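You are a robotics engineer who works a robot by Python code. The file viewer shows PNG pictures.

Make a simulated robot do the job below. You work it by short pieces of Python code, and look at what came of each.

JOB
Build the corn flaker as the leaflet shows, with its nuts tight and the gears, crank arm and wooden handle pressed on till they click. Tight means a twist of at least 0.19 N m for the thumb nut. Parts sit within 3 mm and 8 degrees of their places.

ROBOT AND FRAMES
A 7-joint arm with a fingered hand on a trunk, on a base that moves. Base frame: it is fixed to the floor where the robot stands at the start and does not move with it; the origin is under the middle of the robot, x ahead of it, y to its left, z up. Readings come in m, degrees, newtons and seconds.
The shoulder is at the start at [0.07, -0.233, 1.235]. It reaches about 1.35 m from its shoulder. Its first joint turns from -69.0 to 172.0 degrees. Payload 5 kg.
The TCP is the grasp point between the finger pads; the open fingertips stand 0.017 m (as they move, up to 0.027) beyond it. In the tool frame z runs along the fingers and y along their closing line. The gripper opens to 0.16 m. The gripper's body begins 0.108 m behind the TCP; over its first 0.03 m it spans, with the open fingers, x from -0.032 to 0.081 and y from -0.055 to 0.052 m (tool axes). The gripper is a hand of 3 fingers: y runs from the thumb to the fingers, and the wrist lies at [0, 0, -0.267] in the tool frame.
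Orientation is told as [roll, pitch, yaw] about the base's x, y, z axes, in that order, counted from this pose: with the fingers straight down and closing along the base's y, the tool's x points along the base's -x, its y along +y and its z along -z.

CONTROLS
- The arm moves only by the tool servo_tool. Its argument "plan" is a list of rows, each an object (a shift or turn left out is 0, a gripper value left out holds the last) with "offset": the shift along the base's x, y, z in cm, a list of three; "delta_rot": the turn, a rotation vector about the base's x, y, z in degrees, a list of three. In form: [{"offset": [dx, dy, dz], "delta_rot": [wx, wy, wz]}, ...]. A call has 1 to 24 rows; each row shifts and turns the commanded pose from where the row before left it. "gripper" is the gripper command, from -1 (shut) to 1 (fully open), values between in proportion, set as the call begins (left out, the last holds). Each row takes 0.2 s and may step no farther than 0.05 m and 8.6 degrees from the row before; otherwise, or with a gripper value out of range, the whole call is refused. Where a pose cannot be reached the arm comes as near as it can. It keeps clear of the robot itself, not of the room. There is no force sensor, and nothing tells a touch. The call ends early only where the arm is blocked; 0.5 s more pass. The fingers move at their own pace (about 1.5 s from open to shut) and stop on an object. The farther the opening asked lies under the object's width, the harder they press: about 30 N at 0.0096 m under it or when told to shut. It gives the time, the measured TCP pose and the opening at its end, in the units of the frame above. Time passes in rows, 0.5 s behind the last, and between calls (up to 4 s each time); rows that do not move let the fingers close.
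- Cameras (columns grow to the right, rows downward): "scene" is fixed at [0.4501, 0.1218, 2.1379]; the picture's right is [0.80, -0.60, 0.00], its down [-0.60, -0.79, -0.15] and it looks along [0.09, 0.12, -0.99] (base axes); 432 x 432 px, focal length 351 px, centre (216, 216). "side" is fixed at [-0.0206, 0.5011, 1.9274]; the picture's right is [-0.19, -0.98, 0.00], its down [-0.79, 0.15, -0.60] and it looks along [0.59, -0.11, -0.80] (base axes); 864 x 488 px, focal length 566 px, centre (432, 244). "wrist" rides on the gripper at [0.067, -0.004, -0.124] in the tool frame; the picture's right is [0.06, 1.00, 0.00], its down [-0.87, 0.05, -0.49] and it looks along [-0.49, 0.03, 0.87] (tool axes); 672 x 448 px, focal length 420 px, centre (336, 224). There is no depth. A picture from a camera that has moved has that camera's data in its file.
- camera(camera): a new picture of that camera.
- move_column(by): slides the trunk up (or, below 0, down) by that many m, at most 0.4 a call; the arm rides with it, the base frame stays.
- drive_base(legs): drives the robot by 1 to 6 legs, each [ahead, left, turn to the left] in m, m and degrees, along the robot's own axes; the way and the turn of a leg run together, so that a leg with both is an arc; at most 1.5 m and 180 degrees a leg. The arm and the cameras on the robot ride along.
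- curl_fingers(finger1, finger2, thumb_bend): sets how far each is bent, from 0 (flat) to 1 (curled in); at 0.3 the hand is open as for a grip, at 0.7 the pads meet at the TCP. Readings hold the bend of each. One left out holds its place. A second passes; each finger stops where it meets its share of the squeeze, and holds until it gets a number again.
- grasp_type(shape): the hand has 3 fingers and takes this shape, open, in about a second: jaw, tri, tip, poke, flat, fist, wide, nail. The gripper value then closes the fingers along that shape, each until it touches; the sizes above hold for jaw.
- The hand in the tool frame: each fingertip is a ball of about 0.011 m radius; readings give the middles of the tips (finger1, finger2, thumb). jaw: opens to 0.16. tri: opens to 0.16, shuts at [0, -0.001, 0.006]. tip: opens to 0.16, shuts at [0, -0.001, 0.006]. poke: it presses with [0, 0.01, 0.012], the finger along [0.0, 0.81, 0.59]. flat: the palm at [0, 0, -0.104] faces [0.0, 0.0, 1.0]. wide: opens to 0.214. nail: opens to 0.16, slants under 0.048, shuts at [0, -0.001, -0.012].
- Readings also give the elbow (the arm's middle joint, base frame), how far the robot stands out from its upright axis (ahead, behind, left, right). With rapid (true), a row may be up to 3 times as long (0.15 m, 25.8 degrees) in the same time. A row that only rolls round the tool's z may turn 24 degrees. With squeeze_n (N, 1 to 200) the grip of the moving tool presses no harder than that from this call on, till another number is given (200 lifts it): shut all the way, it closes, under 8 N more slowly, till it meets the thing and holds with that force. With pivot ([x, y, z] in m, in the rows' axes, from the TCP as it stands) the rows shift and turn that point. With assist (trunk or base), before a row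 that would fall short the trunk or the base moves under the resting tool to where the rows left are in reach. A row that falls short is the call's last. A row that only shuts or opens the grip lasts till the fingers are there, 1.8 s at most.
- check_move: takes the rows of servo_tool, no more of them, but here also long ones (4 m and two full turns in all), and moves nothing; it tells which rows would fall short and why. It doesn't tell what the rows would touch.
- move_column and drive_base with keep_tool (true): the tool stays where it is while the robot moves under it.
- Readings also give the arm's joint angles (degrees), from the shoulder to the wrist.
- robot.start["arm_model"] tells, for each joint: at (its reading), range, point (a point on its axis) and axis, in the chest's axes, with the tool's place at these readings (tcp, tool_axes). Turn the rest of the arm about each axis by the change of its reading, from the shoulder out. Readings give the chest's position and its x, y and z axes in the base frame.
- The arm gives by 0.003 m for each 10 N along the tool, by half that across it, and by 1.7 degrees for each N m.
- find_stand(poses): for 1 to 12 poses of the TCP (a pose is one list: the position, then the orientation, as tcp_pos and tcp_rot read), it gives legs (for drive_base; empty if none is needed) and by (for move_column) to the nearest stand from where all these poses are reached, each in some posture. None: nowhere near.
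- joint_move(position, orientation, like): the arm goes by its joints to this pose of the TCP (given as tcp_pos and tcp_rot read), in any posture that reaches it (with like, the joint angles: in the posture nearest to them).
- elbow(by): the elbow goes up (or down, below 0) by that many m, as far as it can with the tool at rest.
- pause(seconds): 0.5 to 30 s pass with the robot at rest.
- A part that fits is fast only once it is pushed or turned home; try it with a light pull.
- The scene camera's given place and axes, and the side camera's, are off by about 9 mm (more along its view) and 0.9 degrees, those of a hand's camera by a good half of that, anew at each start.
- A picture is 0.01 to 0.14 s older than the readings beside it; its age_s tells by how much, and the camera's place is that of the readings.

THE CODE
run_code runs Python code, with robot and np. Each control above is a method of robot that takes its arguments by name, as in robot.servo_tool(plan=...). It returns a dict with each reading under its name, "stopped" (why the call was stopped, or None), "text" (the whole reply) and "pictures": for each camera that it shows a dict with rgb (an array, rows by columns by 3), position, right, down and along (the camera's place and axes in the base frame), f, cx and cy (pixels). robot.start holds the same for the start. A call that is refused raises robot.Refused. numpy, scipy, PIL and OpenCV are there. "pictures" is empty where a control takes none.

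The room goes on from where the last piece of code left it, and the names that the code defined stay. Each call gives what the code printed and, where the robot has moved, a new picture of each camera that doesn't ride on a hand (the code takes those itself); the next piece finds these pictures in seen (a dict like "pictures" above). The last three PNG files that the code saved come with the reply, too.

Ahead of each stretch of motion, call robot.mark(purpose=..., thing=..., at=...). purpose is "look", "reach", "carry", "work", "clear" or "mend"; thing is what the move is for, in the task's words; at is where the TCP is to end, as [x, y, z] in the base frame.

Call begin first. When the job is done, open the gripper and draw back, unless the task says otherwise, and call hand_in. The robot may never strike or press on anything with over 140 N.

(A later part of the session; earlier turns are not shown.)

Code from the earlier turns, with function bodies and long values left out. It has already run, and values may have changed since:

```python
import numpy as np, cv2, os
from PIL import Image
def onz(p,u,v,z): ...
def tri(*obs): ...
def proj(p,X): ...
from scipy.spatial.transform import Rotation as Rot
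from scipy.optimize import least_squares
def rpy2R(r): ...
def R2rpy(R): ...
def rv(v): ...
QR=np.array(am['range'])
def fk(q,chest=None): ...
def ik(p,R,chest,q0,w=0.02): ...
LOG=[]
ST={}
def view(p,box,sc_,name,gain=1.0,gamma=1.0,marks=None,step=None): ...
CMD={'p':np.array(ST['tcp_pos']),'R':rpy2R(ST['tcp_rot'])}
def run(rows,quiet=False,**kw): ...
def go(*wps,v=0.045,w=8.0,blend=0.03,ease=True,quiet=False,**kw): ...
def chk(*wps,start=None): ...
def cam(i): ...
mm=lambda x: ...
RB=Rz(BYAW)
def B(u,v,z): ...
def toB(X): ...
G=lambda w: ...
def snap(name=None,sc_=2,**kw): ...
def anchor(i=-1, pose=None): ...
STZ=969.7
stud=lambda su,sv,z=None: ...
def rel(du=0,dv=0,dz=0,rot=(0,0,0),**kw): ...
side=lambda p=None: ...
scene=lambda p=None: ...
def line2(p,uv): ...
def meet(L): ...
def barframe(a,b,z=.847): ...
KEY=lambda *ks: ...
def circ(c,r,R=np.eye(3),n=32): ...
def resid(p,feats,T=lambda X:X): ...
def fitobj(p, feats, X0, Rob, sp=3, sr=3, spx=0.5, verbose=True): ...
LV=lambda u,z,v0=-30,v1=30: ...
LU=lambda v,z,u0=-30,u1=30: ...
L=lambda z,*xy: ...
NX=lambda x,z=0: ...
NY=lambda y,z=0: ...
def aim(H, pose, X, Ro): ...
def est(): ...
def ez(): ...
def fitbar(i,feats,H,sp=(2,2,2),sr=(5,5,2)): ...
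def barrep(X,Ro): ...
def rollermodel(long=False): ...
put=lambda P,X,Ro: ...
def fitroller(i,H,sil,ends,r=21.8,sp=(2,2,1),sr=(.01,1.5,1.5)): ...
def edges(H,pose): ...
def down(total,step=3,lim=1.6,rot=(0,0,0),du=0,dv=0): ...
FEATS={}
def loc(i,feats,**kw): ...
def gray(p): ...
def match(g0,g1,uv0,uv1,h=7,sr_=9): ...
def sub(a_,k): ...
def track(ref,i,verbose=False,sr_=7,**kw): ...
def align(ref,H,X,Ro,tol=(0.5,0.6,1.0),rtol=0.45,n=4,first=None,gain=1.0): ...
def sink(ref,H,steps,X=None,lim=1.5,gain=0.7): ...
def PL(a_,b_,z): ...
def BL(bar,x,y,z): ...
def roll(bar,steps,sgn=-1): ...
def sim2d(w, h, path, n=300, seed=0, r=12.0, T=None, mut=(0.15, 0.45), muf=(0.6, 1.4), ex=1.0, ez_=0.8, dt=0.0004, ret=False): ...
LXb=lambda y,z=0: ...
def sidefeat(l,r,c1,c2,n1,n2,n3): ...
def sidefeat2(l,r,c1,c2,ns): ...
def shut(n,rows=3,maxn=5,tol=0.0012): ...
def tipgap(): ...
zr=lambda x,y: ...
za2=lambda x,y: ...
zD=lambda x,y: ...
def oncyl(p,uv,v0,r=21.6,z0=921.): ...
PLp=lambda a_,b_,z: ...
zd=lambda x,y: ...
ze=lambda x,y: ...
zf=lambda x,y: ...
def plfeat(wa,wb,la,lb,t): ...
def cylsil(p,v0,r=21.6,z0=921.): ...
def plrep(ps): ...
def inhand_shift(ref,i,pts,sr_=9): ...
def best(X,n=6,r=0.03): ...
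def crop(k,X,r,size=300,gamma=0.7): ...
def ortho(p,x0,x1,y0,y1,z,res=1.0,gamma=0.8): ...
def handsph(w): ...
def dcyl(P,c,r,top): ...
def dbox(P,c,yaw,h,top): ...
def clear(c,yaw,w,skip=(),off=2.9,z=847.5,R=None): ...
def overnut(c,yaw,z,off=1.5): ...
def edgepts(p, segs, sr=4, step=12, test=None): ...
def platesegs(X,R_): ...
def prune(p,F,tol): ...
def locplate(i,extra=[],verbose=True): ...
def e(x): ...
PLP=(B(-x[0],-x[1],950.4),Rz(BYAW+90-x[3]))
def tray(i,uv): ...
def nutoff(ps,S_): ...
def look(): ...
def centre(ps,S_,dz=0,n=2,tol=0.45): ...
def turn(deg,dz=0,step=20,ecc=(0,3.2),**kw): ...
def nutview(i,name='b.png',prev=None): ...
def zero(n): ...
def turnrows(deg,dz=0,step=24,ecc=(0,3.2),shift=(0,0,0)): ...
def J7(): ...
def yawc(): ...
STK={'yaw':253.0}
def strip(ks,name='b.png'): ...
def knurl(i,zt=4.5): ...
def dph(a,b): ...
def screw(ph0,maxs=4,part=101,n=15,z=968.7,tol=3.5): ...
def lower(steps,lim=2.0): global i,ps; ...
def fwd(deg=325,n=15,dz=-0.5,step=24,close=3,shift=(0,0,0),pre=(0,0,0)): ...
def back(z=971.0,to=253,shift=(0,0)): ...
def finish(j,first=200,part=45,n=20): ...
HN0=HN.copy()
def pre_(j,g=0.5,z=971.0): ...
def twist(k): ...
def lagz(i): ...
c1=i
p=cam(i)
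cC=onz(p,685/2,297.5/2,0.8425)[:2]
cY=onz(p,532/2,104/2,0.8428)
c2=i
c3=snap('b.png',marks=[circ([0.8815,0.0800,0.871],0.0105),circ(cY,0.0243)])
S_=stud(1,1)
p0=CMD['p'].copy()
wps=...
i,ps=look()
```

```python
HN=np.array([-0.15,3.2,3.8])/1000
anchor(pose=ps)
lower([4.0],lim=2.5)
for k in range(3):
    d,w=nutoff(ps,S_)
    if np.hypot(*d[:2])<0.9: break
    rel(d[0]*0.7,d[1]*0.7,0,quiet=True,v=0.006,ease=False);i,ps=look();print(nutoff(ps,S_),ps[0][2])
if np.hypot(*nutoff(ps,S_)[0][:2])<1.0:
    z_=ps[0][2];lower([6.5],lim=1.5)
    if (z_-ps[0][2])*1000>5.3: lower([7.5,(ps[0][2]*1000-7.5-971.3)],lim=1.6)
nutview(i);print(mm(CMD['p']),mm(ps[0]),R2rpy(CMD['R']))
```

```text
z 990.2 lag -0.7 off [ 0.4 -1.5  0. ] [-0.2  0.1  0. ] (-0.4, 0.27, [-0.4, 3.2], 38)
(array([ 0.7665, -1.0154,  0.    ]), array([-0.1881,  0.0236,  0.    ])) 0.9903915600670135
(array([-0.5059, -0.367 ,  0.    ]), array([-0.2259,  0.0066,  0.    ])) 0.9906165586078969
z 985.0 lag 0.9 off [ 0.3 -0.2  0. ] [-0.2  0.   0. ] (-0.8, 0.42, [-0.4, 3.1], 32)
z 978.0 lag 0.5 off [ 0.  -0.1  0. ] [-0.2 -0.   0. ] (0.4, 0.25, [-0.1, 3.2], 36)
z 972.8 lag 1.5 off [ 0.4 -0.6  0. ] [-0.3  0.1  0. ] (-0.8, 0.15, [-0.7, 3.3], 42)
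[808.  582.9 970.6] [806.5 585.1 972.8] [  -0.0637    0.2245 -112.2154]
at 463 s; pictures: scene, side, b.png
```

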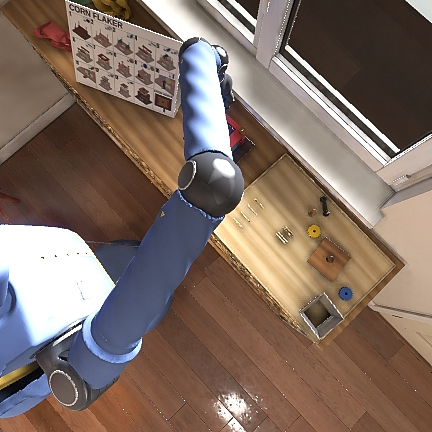

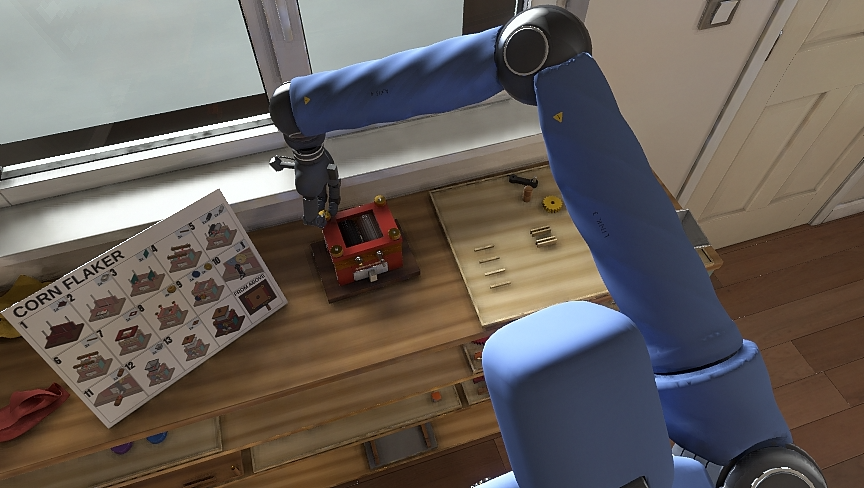

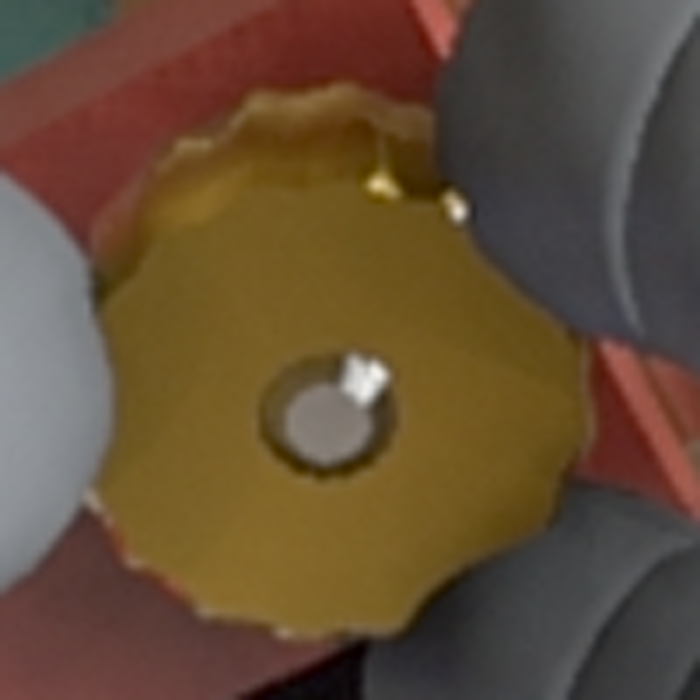

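```python
robot.mark(purpose='work',thing='thumb nut 4',at=overnut(S_,-80,971,3.2).tolist())
STK['yaw']=247.8
j=fwd(330,close=0,dz=-0.7,shift=(-0.4,0.8,0));ks=[j];print(twist(j),ST["joints allow a turn about the tool's z of"])
HN=HN0.copy()
j=back(z=970.3,to=258);ks.append(j);print(ST["joints allow a turn about the tool's z of"])
j=fwd(340,dz=-0.4,pre=pre_(j));ks.append(j);print(twist(j))
j=back(z=CMD['p'][2]*1000+0.2,to=258);ks.append(j)
strip(ks)
```

```text
fwd to -82 J7 157.8 lag (0.65, 1.5) off [ 0.6 -0.9  0. ] w 0.0131 tips y [ 16.4  16.6 -18.7] knurl (-3.4, 0.15, [-1.4, 3.4], 40) t 467.0
(np.float64(0.9), 0.24, 73) [10.0, -360.0]
back J7 -148.7 off [ 1.  -1.8  0. ] z 970.6 cmd z 970.3 elbow [0.4914, 0.315, 1.5532]
[350.0, -20.0]
fwd to -82 J7 157.7 lag (0.26, -0.0) off [1.  0.1 0. ] w 0.0151 tips y [ 17.7  17.1 -17.8] knurl (1.7, 0.2, [-0.6, 4.3], 63) t 476.9
(np.float64(0.53), 0.21, 72)
back J7 -149.1 off [ 0.8 -1.   0. ] z 970.7 cmd z 970.1 elbow [0.491, 0.3155, 1.5512]
at 482 s; pictures: scene, side, b.png
```

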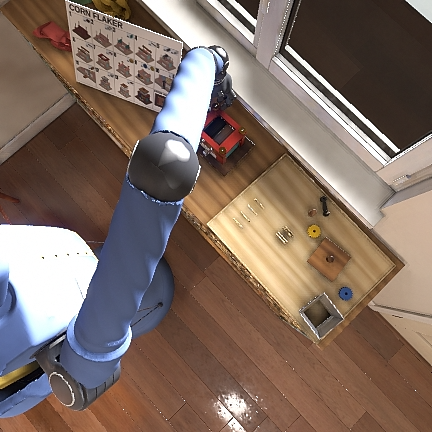

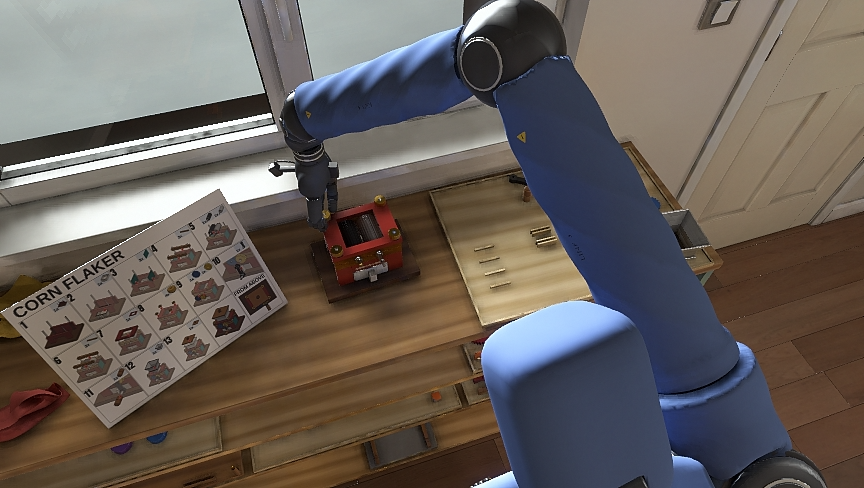

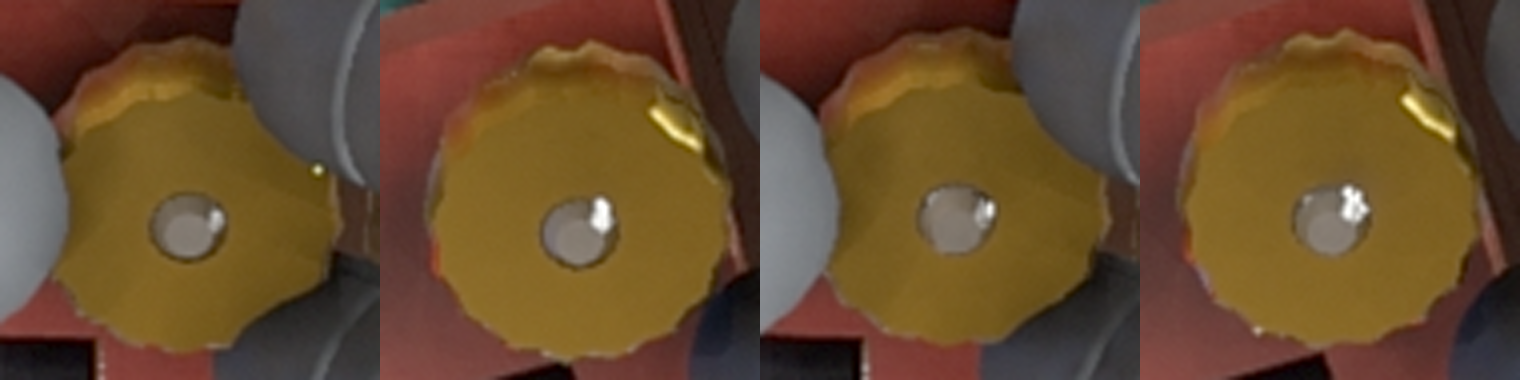

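```python
print(twist(j));ks=[]
j=fwd(340,dz=-0.3,pre=pre_(j));ks.append(j);b1=twist(j);print(b1)
j=back(z=CMD['p'][2]*1000+0.3,to=258)
j=fwd(340,dz=-0.3,pre=pre_(j));ks.append(j);b2=twist(j);print(b2)
j=back(z=CMD['p'][2]*1000+0.0,to=258);print(twist(j))
j=fwd(235,n=19,dz=-0.3,pre=pre_(j,z=970.3));ks.append(j);print(twist(j))
strip(ks)
```

```text
(np.float64(0.32), 0.13, 83)
fwd to -82 J7 157.6 lag (0.27, -0.1) off [ 0.8 -0.5  0. ] w 0.0134 tips y [ 18.   17.4 -18.4] knurl (0.7, 0.23, [-0.4, 4.0], 51) t 486.5
(np.float64(0.45), 0.24, 75)
back J7 -149.1 off [-0.3 -0.   0. ] z 970.8 cmd z 970.1 elbow [0.4916, 0.3136, 1.5512]
fwd to -82 J7 157.6 lag (0.13, -0.2) off [ 1.3 -0.4  0. ] w 0.0166 tips y [ 17.8  17.8 -17.5] knurl (-1.9, 0.26, [-0.1, 4.4], 47) t 496.2
(np.float64(0.32), 0.22, 75)
back J7 -149.5 off [0.4 0.1 0. ] z 971.0 cmd z 969.8 elbow [0.4927, 0.3126, 1.5503]
(np.float64(0.67), 0.39, 85)
fwd to 23 J7 53.5 lag (0.5, 1.5) off [2.6 2.  0. ] w 0.0143 tips y [ 14.6  21.  -15.9] knurl (-11.2, 0.35, [-1.2, 5.3], 35) t 505.1
(np.float64(0.82), 0.2, 42)
at 505 s; pictures: scene, side, b.png
```

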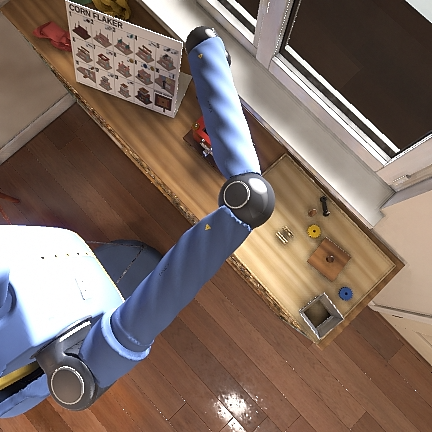

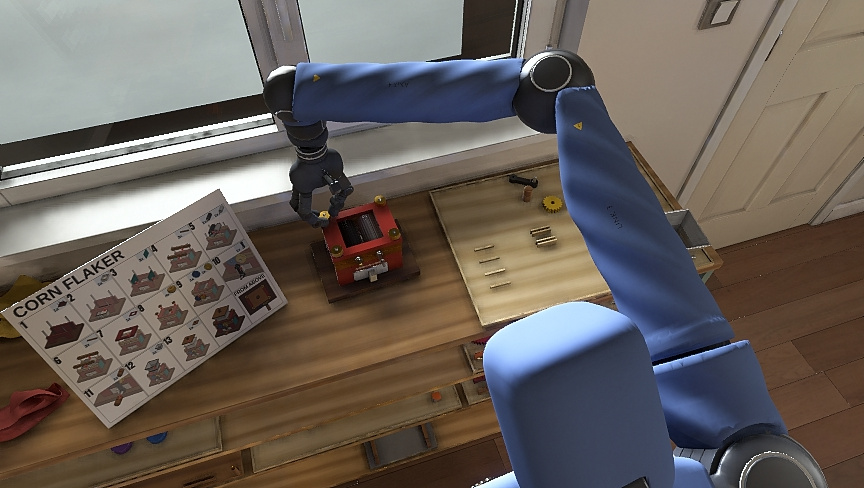

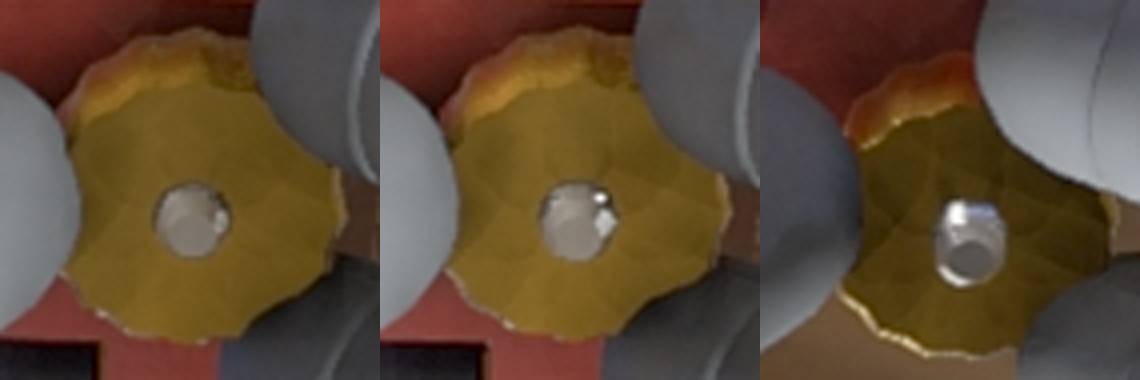

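```python
jj=fwd(15,n=24,dz=0,close=0,step=12);t1=twist(jj);print(t1)
if t1[0]>1.0:
    p0=CMD['p'].copy()
    robot.mark(purpose='clear',thing='thumb nut 4',at=[p0[0],p0[1],0.985])
    run(zero(1)+[{'offset':[0,0,0.3]}],gripper=G(0.040),squeeze_n=200,quiet=True)
    i,ps=look();print(twist(i),ST['grip_width']);strip([j,jj,i])
else: strip([j,jj])
```

```text
fwd to 8 J7 70.1 lag (0.7, 1.9) off [3.5 1.2 0. ] w 0.0144 tips y [ 13.7  21.5 -15.9] knurl (9.6, 0.23, [-1.3, 5.1], 45) t 506.2
(np.float64(0.93), 0.34, 44)
at 506 s; pictures: scene, side, b.png
```

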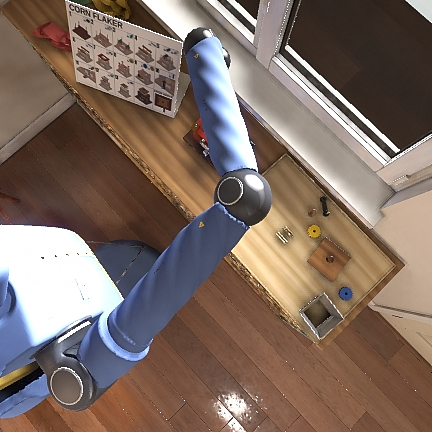

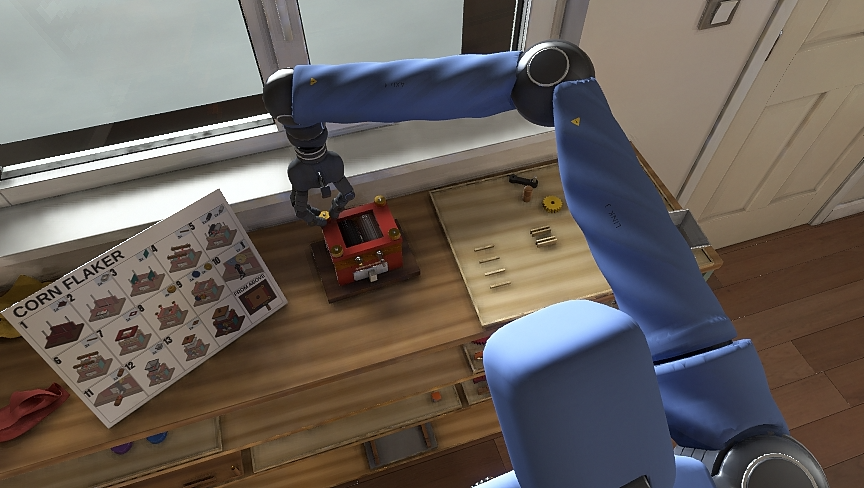

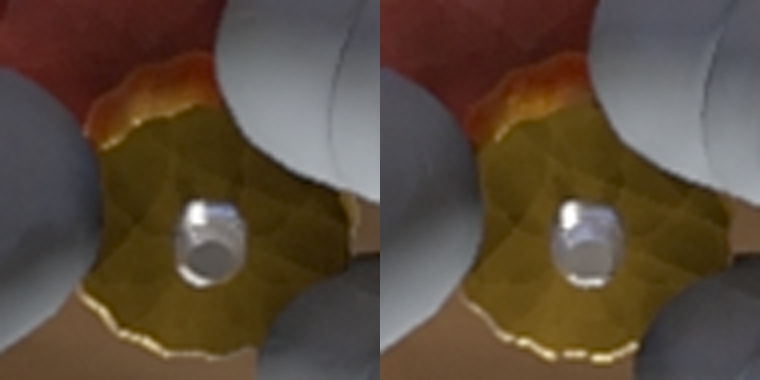

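```python
j=jj;jj=fwd(30,n=24,dz=0,close=0,step=15);t1=twist(jj);print(t1)
if t1[0]>1.05:
    p0=CMD['p'].copy()
    robot.mark(purpose='clear',thing='thumb nut 4',at=[p0[0],p0[1],0.985])
    run(zero(1)+[{'offset':[0,0,0.3]}],gripper=G(0.040),squeeze_n=200,quiet=True)
    i,ps=look();print(twist(i),ST['grip_width']);strip([j,jj,i])
else: strip([j,jj])
```

```text
fwd to -22 J7 100.7 lag (0.36, 3.4) off [ 2.9 -0.5  0. ] w 0.0144 tips y [ 10.8  19.9 -15.9] knurl (5.8, 0.16, [-0.8, 4.3], 38) t 507.1
(np.float64(1.44), 0.1, 18)
(np.float64(0.55), 0.17, 31) 0.0395
at 509 s; pictures: scene, side, b.png
```

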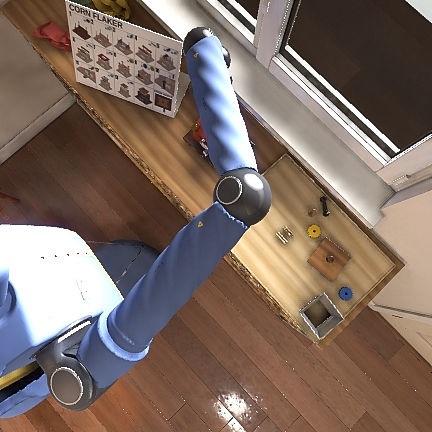

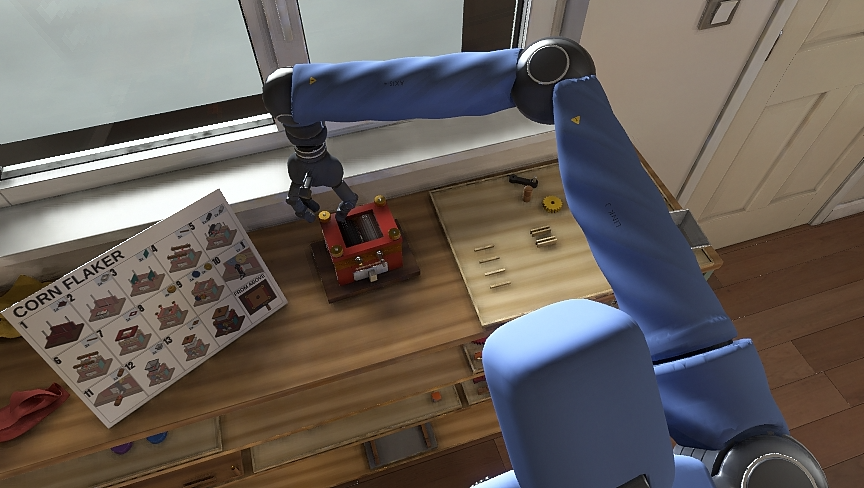

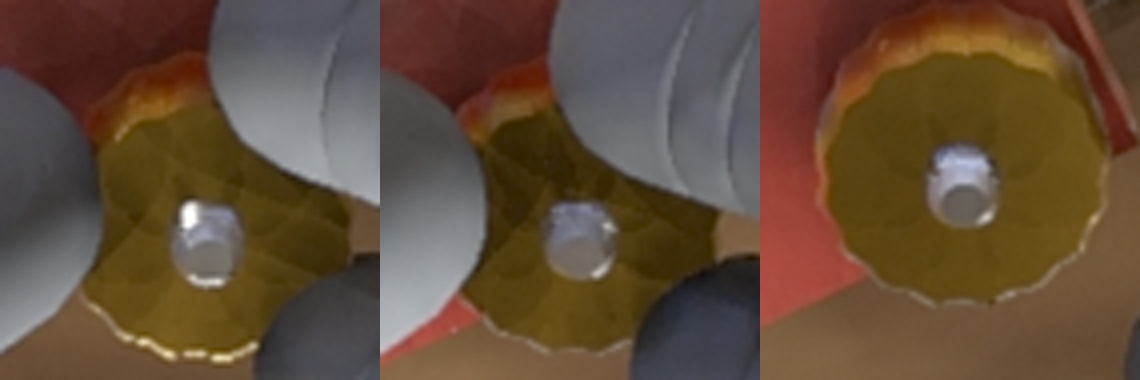

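```python
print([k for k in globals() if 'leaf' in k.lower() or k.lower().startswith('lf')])
X=np.array([0.70,0.87,0.95]);print([(round(b[0],2),b[1]) for b in best(X,n=10)])
import os;print(sorted(f for f in os.listdir('.') if f.endswith('png')))
```

```text
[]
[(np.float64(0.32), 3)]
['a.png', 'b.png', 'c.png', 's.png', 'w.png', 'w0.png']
at 509 s; pictures: none, as the robot has not moved
```

```python
view(cam(3),(0,0,672,448),2,'a.png')
view(seen['side'],(0,180,300,440),5,'b.png',gamma=0.9)
for k in range(0,8):
    print(k,LOG[k]['tcp'],LOG[k]['rpy'])
```

```text
0 [ 0.7001 -0.0359  1.0685] [0.1 0.1 0.1]
1 [0.6585 0.1894 1.0529] [0.1 0.1 0.1]
2 [0.6588 0.4886 1.0522] [-0.2  0.2 10.2]
3 [0.5349 0.8351 1.0449] [ -0.3 -26.1  33. ]
4 [0.7198 0.56   1.0507] [ -0.4   0.  -64.7]
5 [0.6523 0.0976 0.979 ] [ -0.1  -0.1 -87.9]
6 [0.6792 0.0042 0.9084] [ -0.1   0.2 -88.2]
7 [0.6792 0.0042 0.9084] [ -0.1   0.2 -88.2]
at 509 s; pictures: a.png, b.png
```

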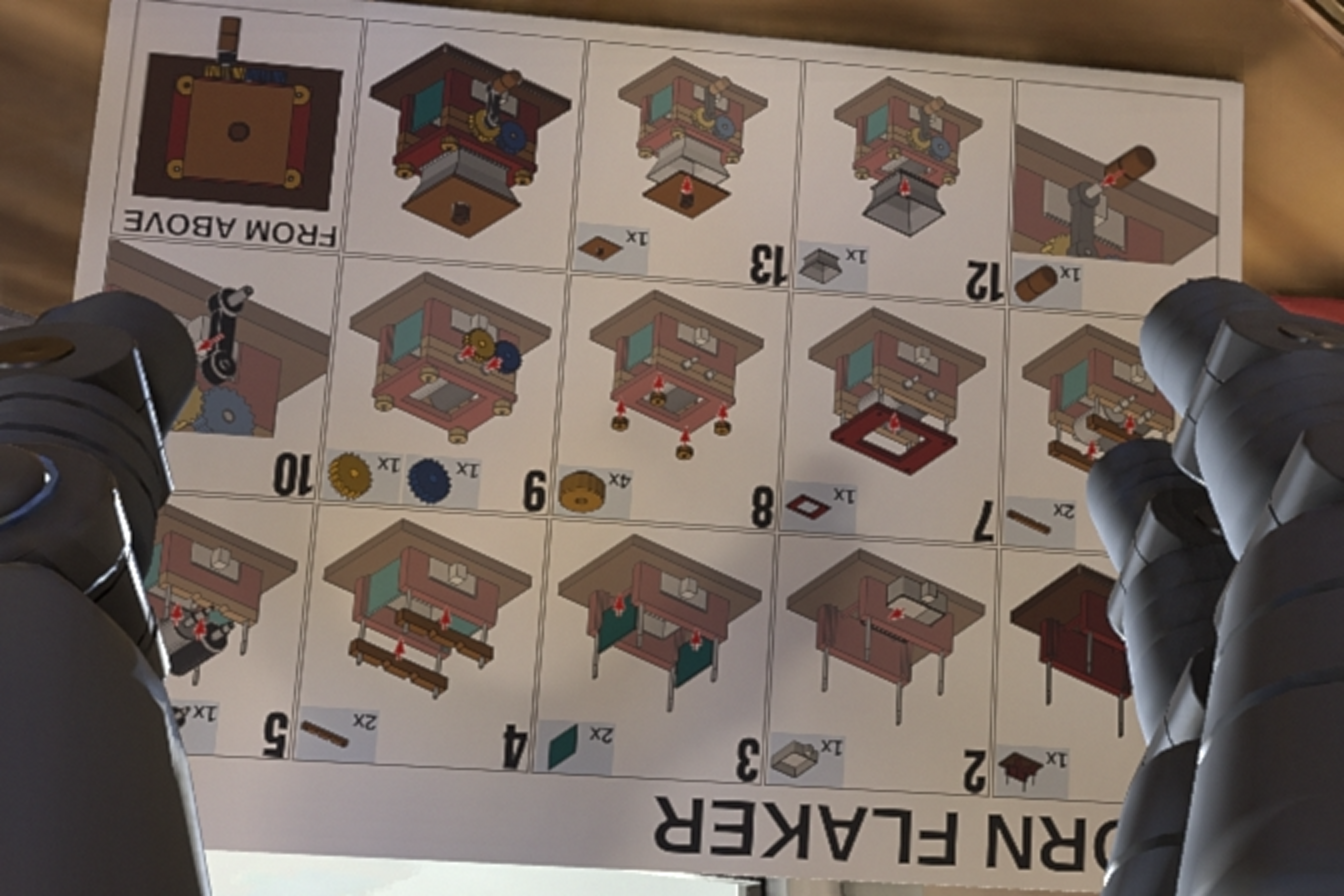

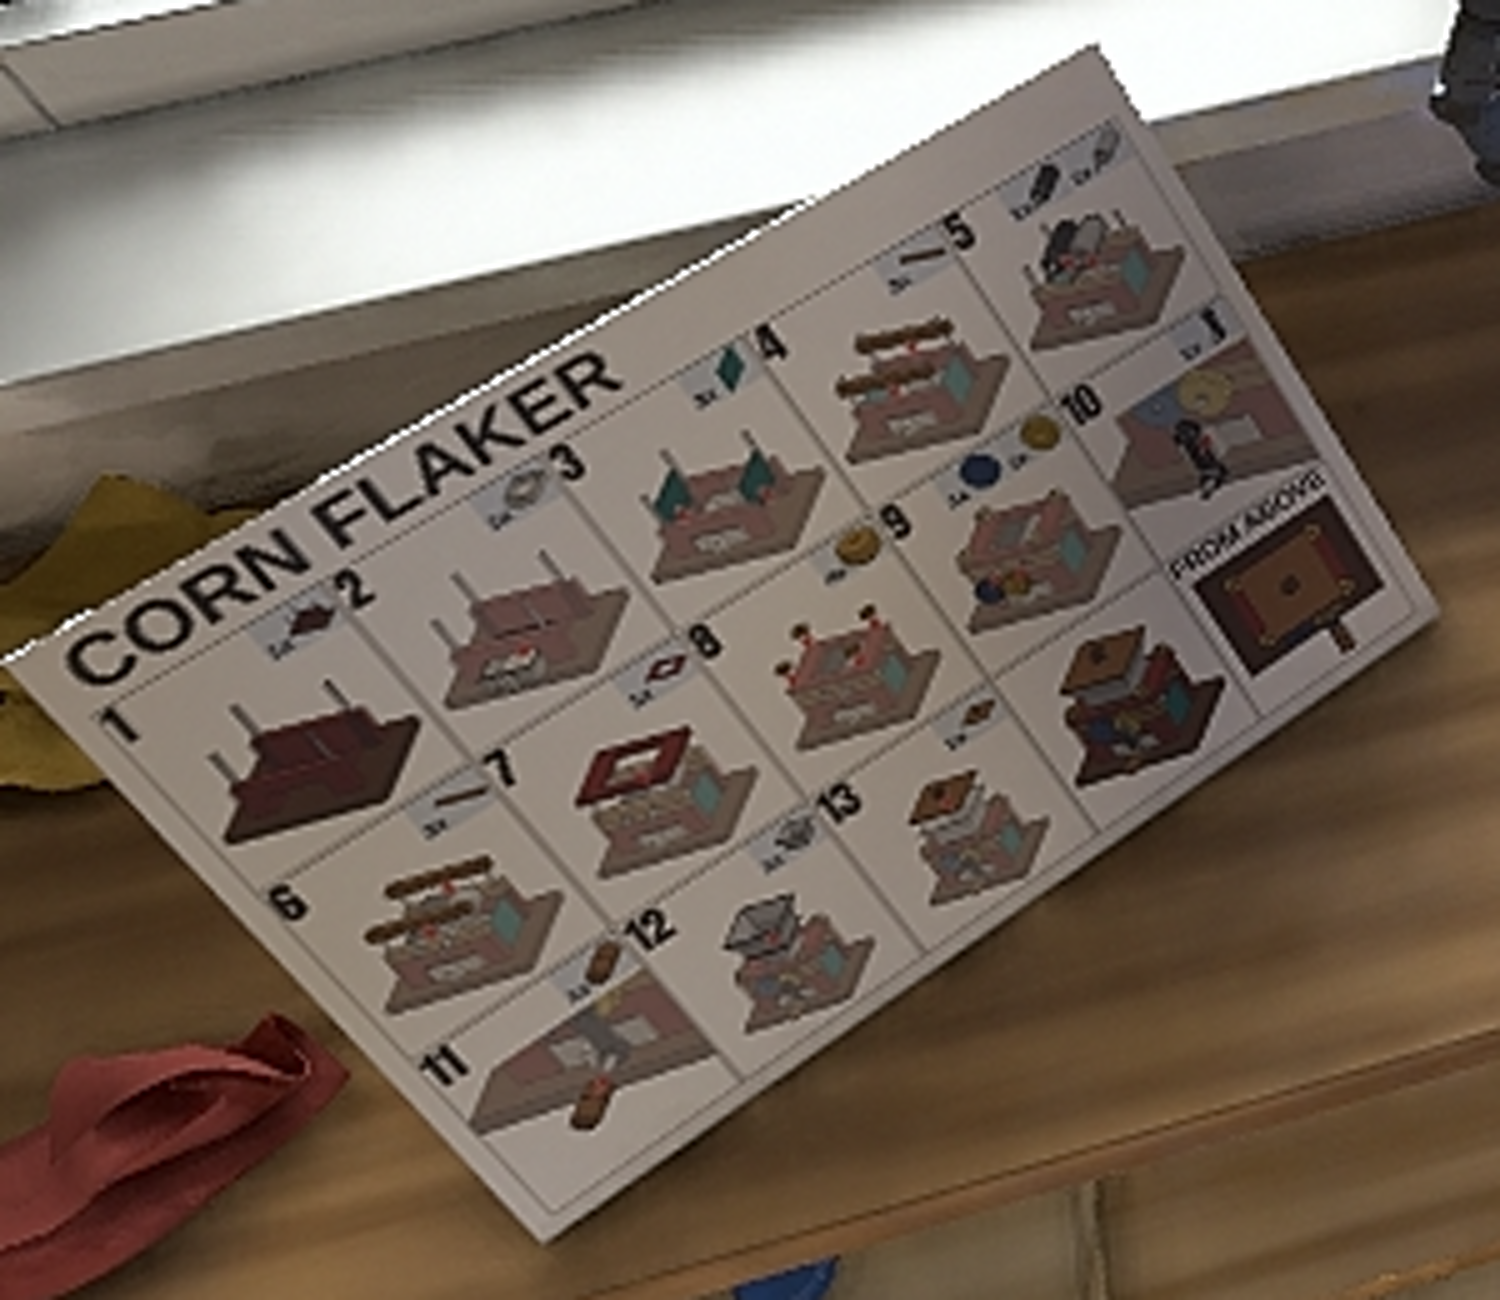

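```python
def topmap(p,C,Rm,h=30,res=0.1):
    xs=np.arange(-h,h,res);XX,YY=np.meshgrid(xs,xs);P=C+(np.stack([XX,YY,0*XX],-1).reshape(-1,3)/1000)@Rm.T
    uv=proj(p,P).reshape(len(xs),len(xs),2).astype(np.float32)-0.5
    return cv2.remap(p['rgb'],uv[...,0],uv[...,1],cv2.INTER_CUBIC)
X,e_=tri((cam(c1),532/2,104/2),(cam(c2),497.5/2,128/2),(cam(c3),469.5/2,149/2));print(X,e_)
a=[topmap(cam(k),onz(cam(k),*uv,0.8428),np.eye(3)) for k,uv in((c2,(497.5/2,128/2)),(c3,(469.5/2,149/2)))]
for m in a:
    for r in(48,213,243): cv2.circle(m,(300,300),r,(0,255,0),1)
Image.fromarray(np.hstack(a)).save('a.png')
Image.fromarray(ortho(cam(0),580,1000,-300,130,0.835,0.4)).save('b.png')
print([(round(b[0],2),b[1]) for b in best(np.array([0.7966,-0.2195,0.843]),n=10)])
```

```text
[0.8465 0.0224 0.8482] [0.0002, 0.0002, 0.0004]
[(np.float64(0.38), 0)]
at 509 s; pictures: a.png, b.png
```

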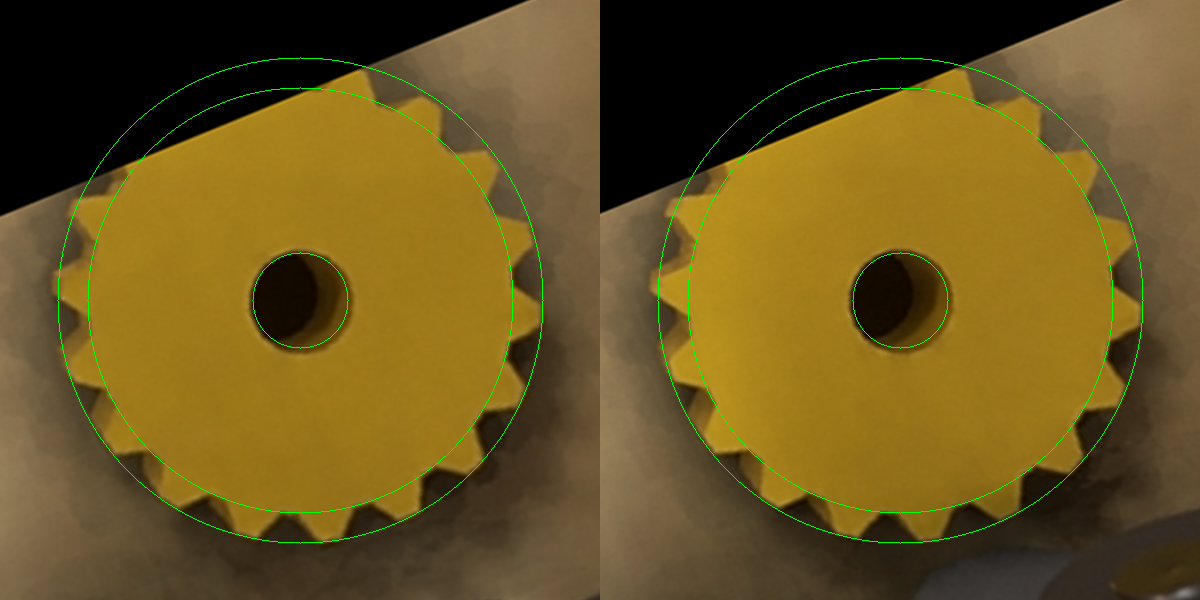

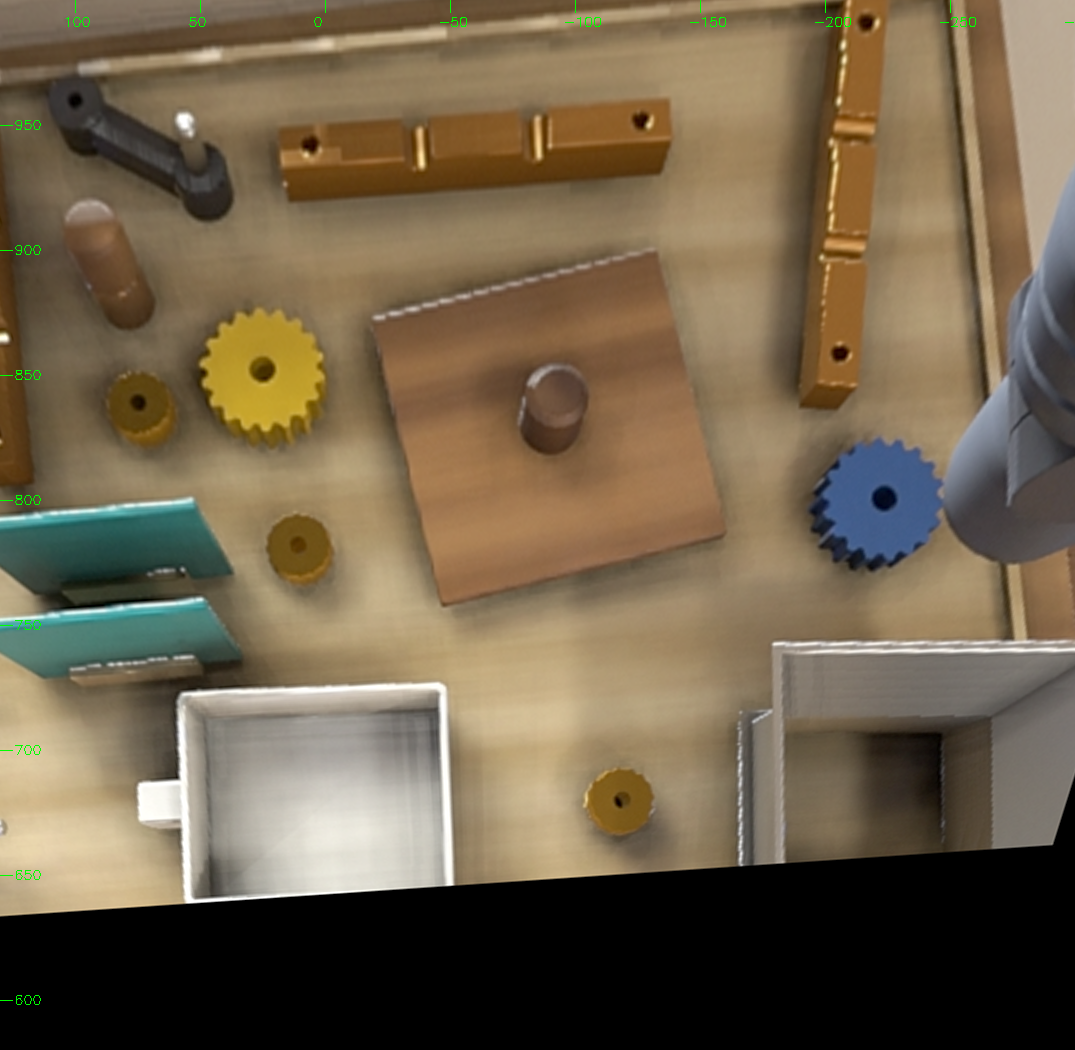

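```python
print(robot.start['arm_model']); print(ST['stands out'],ST['robot x, y, heading'],ST['chest position'])
U_,V_,Z_=RB[:,0],RB[:,1],RB[:,2]
def Rh(th):
    x=np.cos(np.radians(th))*Z_+np.sin(np.radians(th))*V_;return np.stack([x,np.cross(U_,x),U_],1)
cBl=np.array([0.7966,-0.2195])
def slerpR(Ra,Rb,s): return rv(Rot.from_matrix(Rb@Ra.T).as_rotvec(degrees=True)*s)@Ra
for th in(90,0,-90):
    print('th',th)
    chk((np.array([0.80,0.58,1.02]),-20),(np.array([0.78,0.2,1.02]),80),(overnut(cBl,180,900),180),(overnut(cBl,180,848),180),(overnut(cBl,180,960),180),(np.array([0.68,0.15,0.98]),slerpR(rpy2R([0,0,180]),Rh(th),0.5)),(B(-150,23,925),Rh(th)),(B(-80,23,921),Rh(th)))
```

```text
{'at': [129.93, 52.64, -121.68, 109.57, -83.83, 21.92, 51.53], 'range': [[-66.0, 170.0], [-23.0, 147.0], [-147.0, 147.0], [2.0, 144.0], [-84.0, 84.0], [-115.0, 115.0], [-172.0, 172.0]], 'point': [[0.0652, -0.1392, 0.0015], [0.0652, -0.2272, 0.0019], [0.1434, -0.3608, 0.0685], [0.358, -0.653, 0.225], [0.6614, -0.3555, 0.1962], [0.6894, -0.3782, 0.1091], [0.6898, -0.3787, 0.0541]], 'axis': [[0.0, -1.0, 0.0049], [0.6448, -0.0037, -0.7644], [0.4639, -0.7929, 0.3952], [-0.2295, 0.3232, 0.9181], [0.7236, -0.5741, 0.3831], [0.6224, 0.7827, -0.0029], [0.0065, -0.0088, -0.9999]], 'slides': [False, False, False, False, False, False, False], 'tcp': [0.6912, -0.3806, -0.1576], 'tool_axes': [[-1.0, 0.0003, -0.0065], [0.0004, 1.0, -0.0088], [0.0065, -0.0088, -0.9999]]}
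[0.868, 0.28, 0.307, 0.31] [0.0028, 0.3549, 0.2] [0.006, 0.3506, 1.2351]
th 90
would fall short: row 7, 8 (row 7: the arm would meet the robot's body; short by 0.252 m and 43.0 degrees; another posture of the arm reaches the last pose; with assist the robot looks for a place from which the rows are in reach)
fingertips at the last pose, as now bent (base frame): [[0.692, 0.535, 0.954], [0.696, 0.506, 0.954], [0.693, 0.52, 0.891]]
th 0
would fall short: row 7, 8 (row 7: joint 3, 4 at its end (1 is at the shoulder); short by 0.319 m and 39.0 degrees; another posture of the arm reaches the last pose; with assist the robot looks for a place from which the rows are in reach)
fingertips at the last pose, as now bent (base frame): [[0.7, 0.49, 0.938], [0.699, 0.49, 0.908], [0.687, 0.552, 0.922]]
th -90
would fall short: row 7, 8 (row 7: joint 4 at its end (1 is at the shoulder); short by 0.252 m and 40.0 degrees; another posture of the arm reaches the last pose; with assist the robot looks for a place from which the rows are in reach)
fingertips at the last pose, as now bent (base frame): [[0.697, 0.506, 0.892], [0.691, 0.535, 0.892], [0.693, 0.52, 0.955]]
at 509 s; pictures: scene, side
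```

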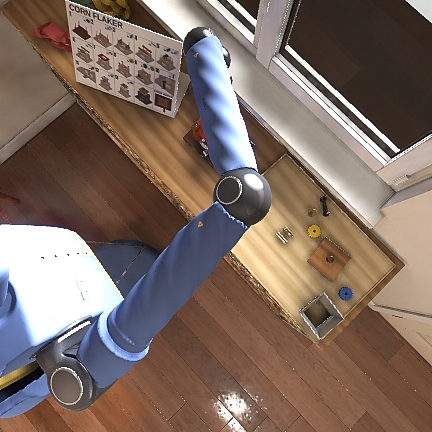

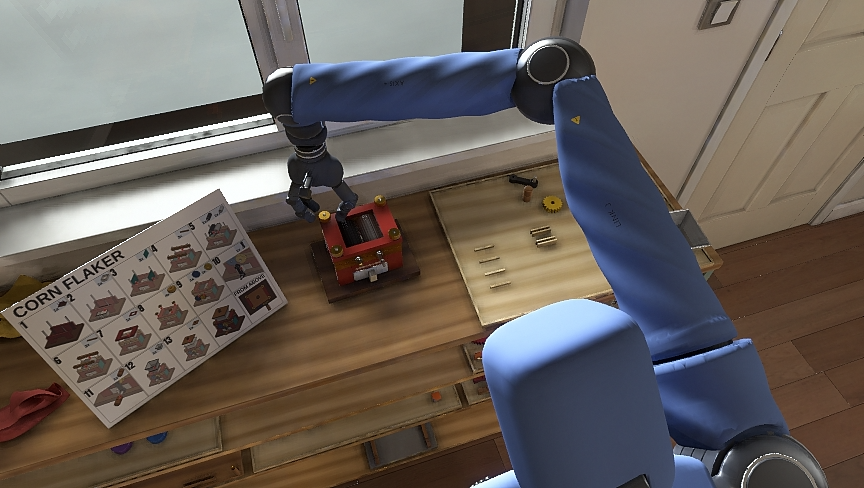

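```python
def chest(dx=0,dy=0,dz=0): return (np.array(ST['chest position'])+[dx,dy,dz],np.array(ST['chest axes']).T)
q=np.array(ST['joint angles']);print(q,mm(fk(q,chest())[0]),ST['tcp_pos'],ST['chest axes'])
rng=np.random.default_rng(0)
def sols(p,R,ch,n=40):
    out=[]
    for k in range(n):
        q0=rng.uniform(QR[:,0],QR[:,1]);q,e=ik(p,R,ch,q0,w=0.0005)
        if e<0.02:
            pts=fk(q,ch)[2];out.append((q,pts[3],np.minimum(q-QR[:,0],QR[:,1]-q).min()))
    return sorted(out,key=lambda o:o[0][2])
for dz in(0,0.2):
    print('dz',dz)
    for q,el,m in sols(B(-110,23,921),Rh(90),chest(dz=dz),30): print(np.round(q).astype(int),np.round(el,2),round(m))
for th in(90,-90):
    r=robot.find_stand(poses=[list(B(-170,23,925))+list(R2rpy(Rh(th))),list(B(-80,23,921))+list(R2rpy(Rh(th))),[0.7966,-0.2195,0.848,0,0,180],[0.94,0.07,0.848,0,0,180]]);print(r['text'])
```

```text
[ 111.7   -5.8 -113.    73.1  -72.2   27.8  100.8] [805.4 583.  976.8] [0.8097, 0.5776, 0.9749] [[1.0, 0.0018, -0.0052], [-0.0018, 1.0, 0.0007], [0.0052, -0.0007, 1.0]]
dz 0
[  91    3 -128  125  -19 -115  144] [0.63 0.12 1.22] 0
[  88    5 -124  124  -26 -115  146] [0.63 0.1  1.19] 0
[ 26   9 -81 122  82 -32 -20] [0.32 0.07 0.73] 2
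[ 20   8 -75 122  76 -30 -21] [0.27 0.08 0.71] 8
[  6   2 -60 123  58 -25 -25] [0.14 0.13 0.68] 21
[ -4  -5 -51 124  44 -22 -28] [0.06 0.2  0.68] 18
[ -8  -8 -46 124  38 -21 -30] [0.02 0.23 0.69] 15
[ -9  -9 -46 124  37 -21 -30] [0.01 0.24 0.69] 14
[ -9 -10 -45 124  36 -21 -30] [0.01 0.24 0.69] 13
[-16 -17 -39 124  25 -20 -34] [-0.04  0.31  0.72] 6
dz 0.2
[ 27  14 -94 102  82 -25   7] [0.32 0.03 0.94] 2
[ 21  14 -86 103  75 -21   5] [0.27 0.03 0.92] 9
[ 19  13 -84 103  74 -20   4] [0.26 0.03 0.91] 10
[ 18  13 -83 103  72 -19   4] [0.25 0.03 0.91] 12
[ 16  13 -80 104  70 -18   3] [0.23 0.03 0.9 ] 14
[ 15  13 -79 104  69 -18   3] [0.23 0.03 0.9 ] 15
[  9  11 -71 104  61 -14   0] [0.17 0.05 0.89] 23
[  7  10 -68 105  59 -12  -1] [0.15 0.06 0.88] 25
[  5  10 -66 105  57 -12  -2] [0.14 0.06 0.88] 27
[ -7   2 -49 106  39  -5 -10] [0.03 0.13 0.88] 25
[ -9   0 -46 106  36  -4 -11] [0.01 0.15 0.88] 23
[-24 -23 -20 108   1   0 -28] [-0.11  0.35  0.96] 0
legs: []
by: 0.0
legs: [[0.0, 0.0, 30.0]]
by: 0.0
at 509 s; pictures: scene, side
```

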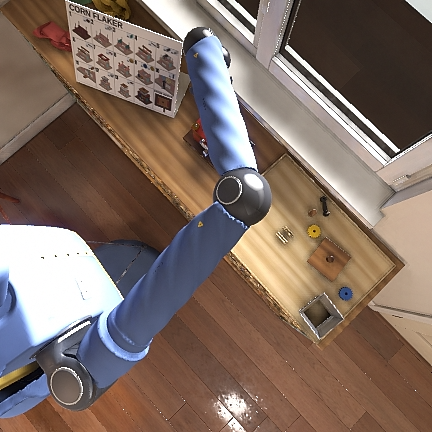

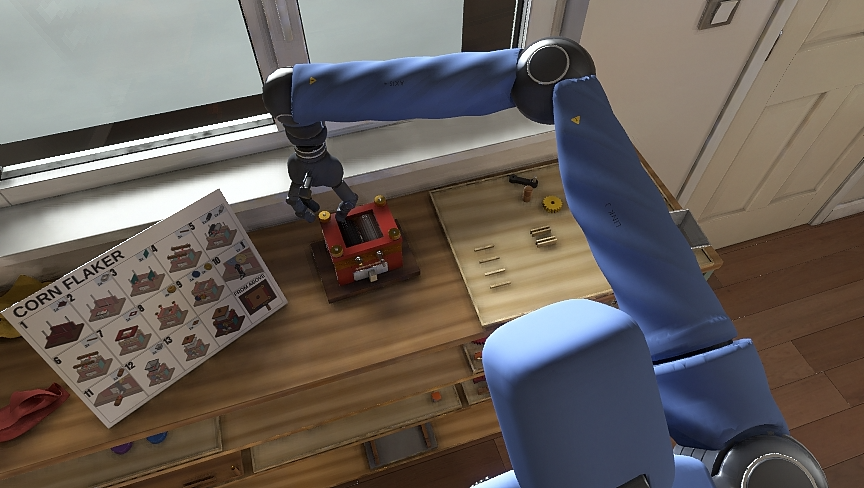

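```python
def swivel(q,ch):
    _,_,pts=fk(q,ch);S,E,W=pts[1],pts[3],pts[5];a=(W-S)/np.linalg.norm(W-S);up=Z_-a*(a@Z_);up/=np.linalg.norm(up);rt=np.cross(a,up);e=E-S
    return np.degrees(np.arctan2(e@rt,e@up))
def iks(p,R,ch,sw,q0):
    def f(q):
        pp,RR,_=fk(q,ch)
        return np.r_[(pp-p)*100,Rot.from_matrix(RR@R.T).as_rotvec()*20,((swivel(q,ch)-sw+180)%360-180)*0.1]
    r=least_squares(f,q0,max_nfev=60);return r.x,np.linalg.norm(r.fun)
def scan(p,R,ch,q0,sws=range(0,181,15)):
    out=[];q=np.array(q0,float)
    for sw in sws:
        q,e=iks(p,R,ch,sw,q);m=np.minimum(q-QR[:,0],QR[:,1]-q)[:6];out.append((sw,q.copy(),m.min() if e<0.05 else -99,int(m.argmin())+1))
    return out
qL=[130,10,-130,110,70,-40,60];qT=[120,50,-130,80,-70,10,-120]
for st in[(0,0,0.15),(0,0,0.3),(-0.1,0,0.2),(-0.1,0.08,-0.15),(-0.1,0.08,-0.3),(0,0.1,-0.3)]:
    ch=chest(*st);print(st)
    for nm,p_,R_,q0 in[('level',B(-150,23,921),Rh(90),qL),('levelR',B(-90,-23,921),Rh(90),qL),('blue',np.array([.797,-.22,.848]),rpy2R([0,0,180]),qT),('crank',np.array([.94,.07,.848]),rpy2R([0,0,180]),qT)]:
        print('  ',nm.ljust(7),' '.join('%d:%d(J%d)'%(s,m,j) for s,q,m,j in scan(p_,R_,ch,q0)))
```

```text
(0, 0, 0.15)
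   level   0:-150(J5) 15:-134(J5) 30:-118(J5) 45:-100(J5) 60:-82(J5) 75:-65(J5) 90:-49(J5) 105:-34(J5) 120:-20(J5) 135:-6(J5) 150:6(J5) 165:20(J5) 180:29(J2)
   levelR  0:-146(J5) 15:-128(J5) 30:-109(J5) 45:-88(J5) 60:-68(J5) 75:-50(J5) 90:-34(J5) 105:-20(J5) 120:-7(J5) 135:5(J5) 150:18(J5) 165:31(J5) 180:27(J2)
   blue    0:-42(J3) 15:-27(J3) 30:-10(J3) 45:9(J3) 60:17(J5) 75:5(J5) 90:-4(J5) 105:-14(J5) 120:-23(J5) 135:-35(J5) 150:-50(J5) 165:-71(J5) 180:-95(J5)
   crank   0:-33(J3) 15:-16(J3) 30:0(J3) 45:18(J3) 60:14(J5) 75:4(J5) 90:-3(J5) 105:-11(J5) 120:-18(J5) 135:-27(J5) 150:-41(J5) 165:-99(J5) 180:-99(J5)
(0, 0, 0.3)
   level   0:-180(J5) 15:-196(J5) 30:-223(J5) 45:-274(J5) 60:-325(J5) 75:-354(J5) 90:-370(J5) 105:-381(J5) 120:-389(J5) 135:-398(J5) 150:-406(J5) 165:-414(J5) 180:-423(J5)
   levelR  0:-151(J5) 15:-132(J5) 30:-107(J5) 45:-80(J5) 60:-55(J5) 75:-37(J5) 90:-23(J5) 105:-12(J5) 120:-1(J5) 135:9(J5) 150:20(J5) 165:33(J5) 180:27(J2)
   blue    0:-36(J3) 15:-20(J3) 30:-1(J3) 45:19(J3) 60:23(J5) 75:13(J5) 90:5(J5) 105:0(J5) 120:-6(J5) 135:-12(J5) 150:-19(J5) 165:-31(J5) 180:-99(J5)
   crank   0:-32(J3) 15:-14(J3) 30:3(J3) 45:22(J3) 60:19(J5) 75:11(J5) 90:6(J5) 105:3(J5) 120:1(J5) 135:0(J5) 150:3(J5) 165:11(J5) 180:18(J6)
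(-0.1, 0, 0.2)
   level   0:-156(J5) 15:-138(J5) 30:-114(J5) 45:-87(J5) 60:-61(J5) 75:-41(J5) 90:-26(J5) 105:-14(J5) 120:-2(J5) 135:8(J5) 150:20(J5) 165:31(J2) 180:24(J2)
   levelR  0:-158(J5) 15:-137(J5) 30:-102(J5) 45:-64(J5) 60:-38(J5) 75:-23(J5) 90:-11(J5) 105:-1(J5) 120:9(J5) 135:19(J5) 150:30(J5) 165:30(J2) 180:23(J2)
   blue    0:-37(J3) 15:-19(J3) 30:1(J3) 45:22(J3) 60:14(J5) 75:5(J5) 90:0(J5) 105:-5(J5) 120:-9(J5) 135:-13(J5) 150:-17(J5) 165:-23(J5) 180:-99(J5)
   crank   0:-32(J3) 15:-7(J3) 30:-99(J5) 45:5(J4) 60:7(J4) 75:9(J4) 90:12(J4) 105:13(J5) 120:15(J5) 135:18(J5) 150:23(J5) 165:23(J6) 180:19(J6)
(-0.1, 0.08, -0.15)
   level   0:-25(J3) 15:-15(J3) 30:-4(J3) 45:7(J3) 60:9(J4) 75:10(J4) 90:10(J4) 105:6(J5) 120:-10(J5) 135:-25(J5) 150:-38(J5) 165:-50(J5) 180:-61(J5)
   levelR  0:-31(J3) 15:-20(J3) 30:-7(J3) 45:9(J3) 60:15(J4) 75:14(J5) 90:-6(J5) 105:-21(J5) 120:-34(J5) 135:-45(J5) 150:-55(J5) 165:-64(J5) 180:-72(J5)
   blue    0:-49(J3) 15:-29(J3) 30:-8(J3) 45:4(J5) 60:-6(J5) 75:-14(J5) 90:-22(J5) 105:-29(J5) 120:-99(J5) 135:-99(J5) 150:-99(J5) 165:-99(J5) 180:-99(J5)
   crank   0:-36(J3) 15:-9(J3) 30:0(J5) 45:-99(J5) 60:-99(J5) 75:-99(J5) 90:-99(J5) 105:-99(J5) 120:-99(J5) 135:-99(J5) 150:-99(J5) 165:-99(J5) 180:-99(J5)
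(-0.1, 0.08, -0.3)
   level   0:-26(J5) 15:-13(J3) 30:-4(J3) 45:6(J3) 60:6(J4) 75:6(J4) 90:6(J4) 105:6(J4) 120:6(J4) 135:7(J4) 150:-4(J5) 165:-19(J5) 180:-34(J5)
   levelR  0:-43(J5) 15:-33(J5) 30:-20(J5) 45:-3(J5) 60:12(J4) 75:11(J4) 90:11(J4) 105:12(J4) 120:0(J5) 135:-17(J5) 150:-30(J5) 165:-41(J5) 180:-51(J5)
   blue    0:-52(J3) 15:-26(J3) 30:-1(J3) 45:-12(J5) 60:-20(J5) 75:-26(J5) 90:-99(J5) 105:-99(J5) 120:-99(J5) 135:-99(J5) 150:-99(J5) 165:-99(J5) 180:-99(J5)
   crank   0:-14(J3) 15:-99(J3) 30:-99(J5) 45:-99(J5) 60:-99(J5) 75:-99(J5) 90:-99(J5) 105:-99(J5) 120:-99(J5) 135:-99(J5) 150:-99(J5) 165:-99(J5) 180:-99(J5)
(0, 0.1, -0.3)
   level   0:-17(J3) 15:-9(J3) 30:-4(J4) 45:-4(J4) 60:-4(J4) 75:-4(J4) 90:-4(J4) 105:-4(J4) 120:-4(J4) 135:-4(J4) 150:-4(J4) 165:-4(J4) 180:-10(J5)
   levelR  0:-26(J3) 15:-16(J3) 30:-6(J3) 45:0(J4) 60:0(J4) 75:0(J4) 90:0(J4) 105:0(J4) 120:0(J4) 135:0(J4) 150:0(J4) 165:-4(J5) 180:-19(J5)
   blue    0:-58(J3) 15:-40(J3) 30:-22(J3) 45:-3(J3) 60:-10(J5) 75:-20(J5) 90:-29(J5) 105:-37(J5) 120:-47(J5) 135:-58(J5) 150:-70(J5) 165:-83(J5) 180:-95(J5)
   crank   0:-40(J3) 15:-19(J3) 30:0(J3) 45:-2(J5) 60:-13(J5) 75:-21(J5) 90:-29(J5) 105:-38(J5) 120:-47(J5) 135:-61(J5) 150:-99(J5) 165:-99(J5) 180:-99(J5)
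at 509 s; pictures: none, as the robot has not moved
```

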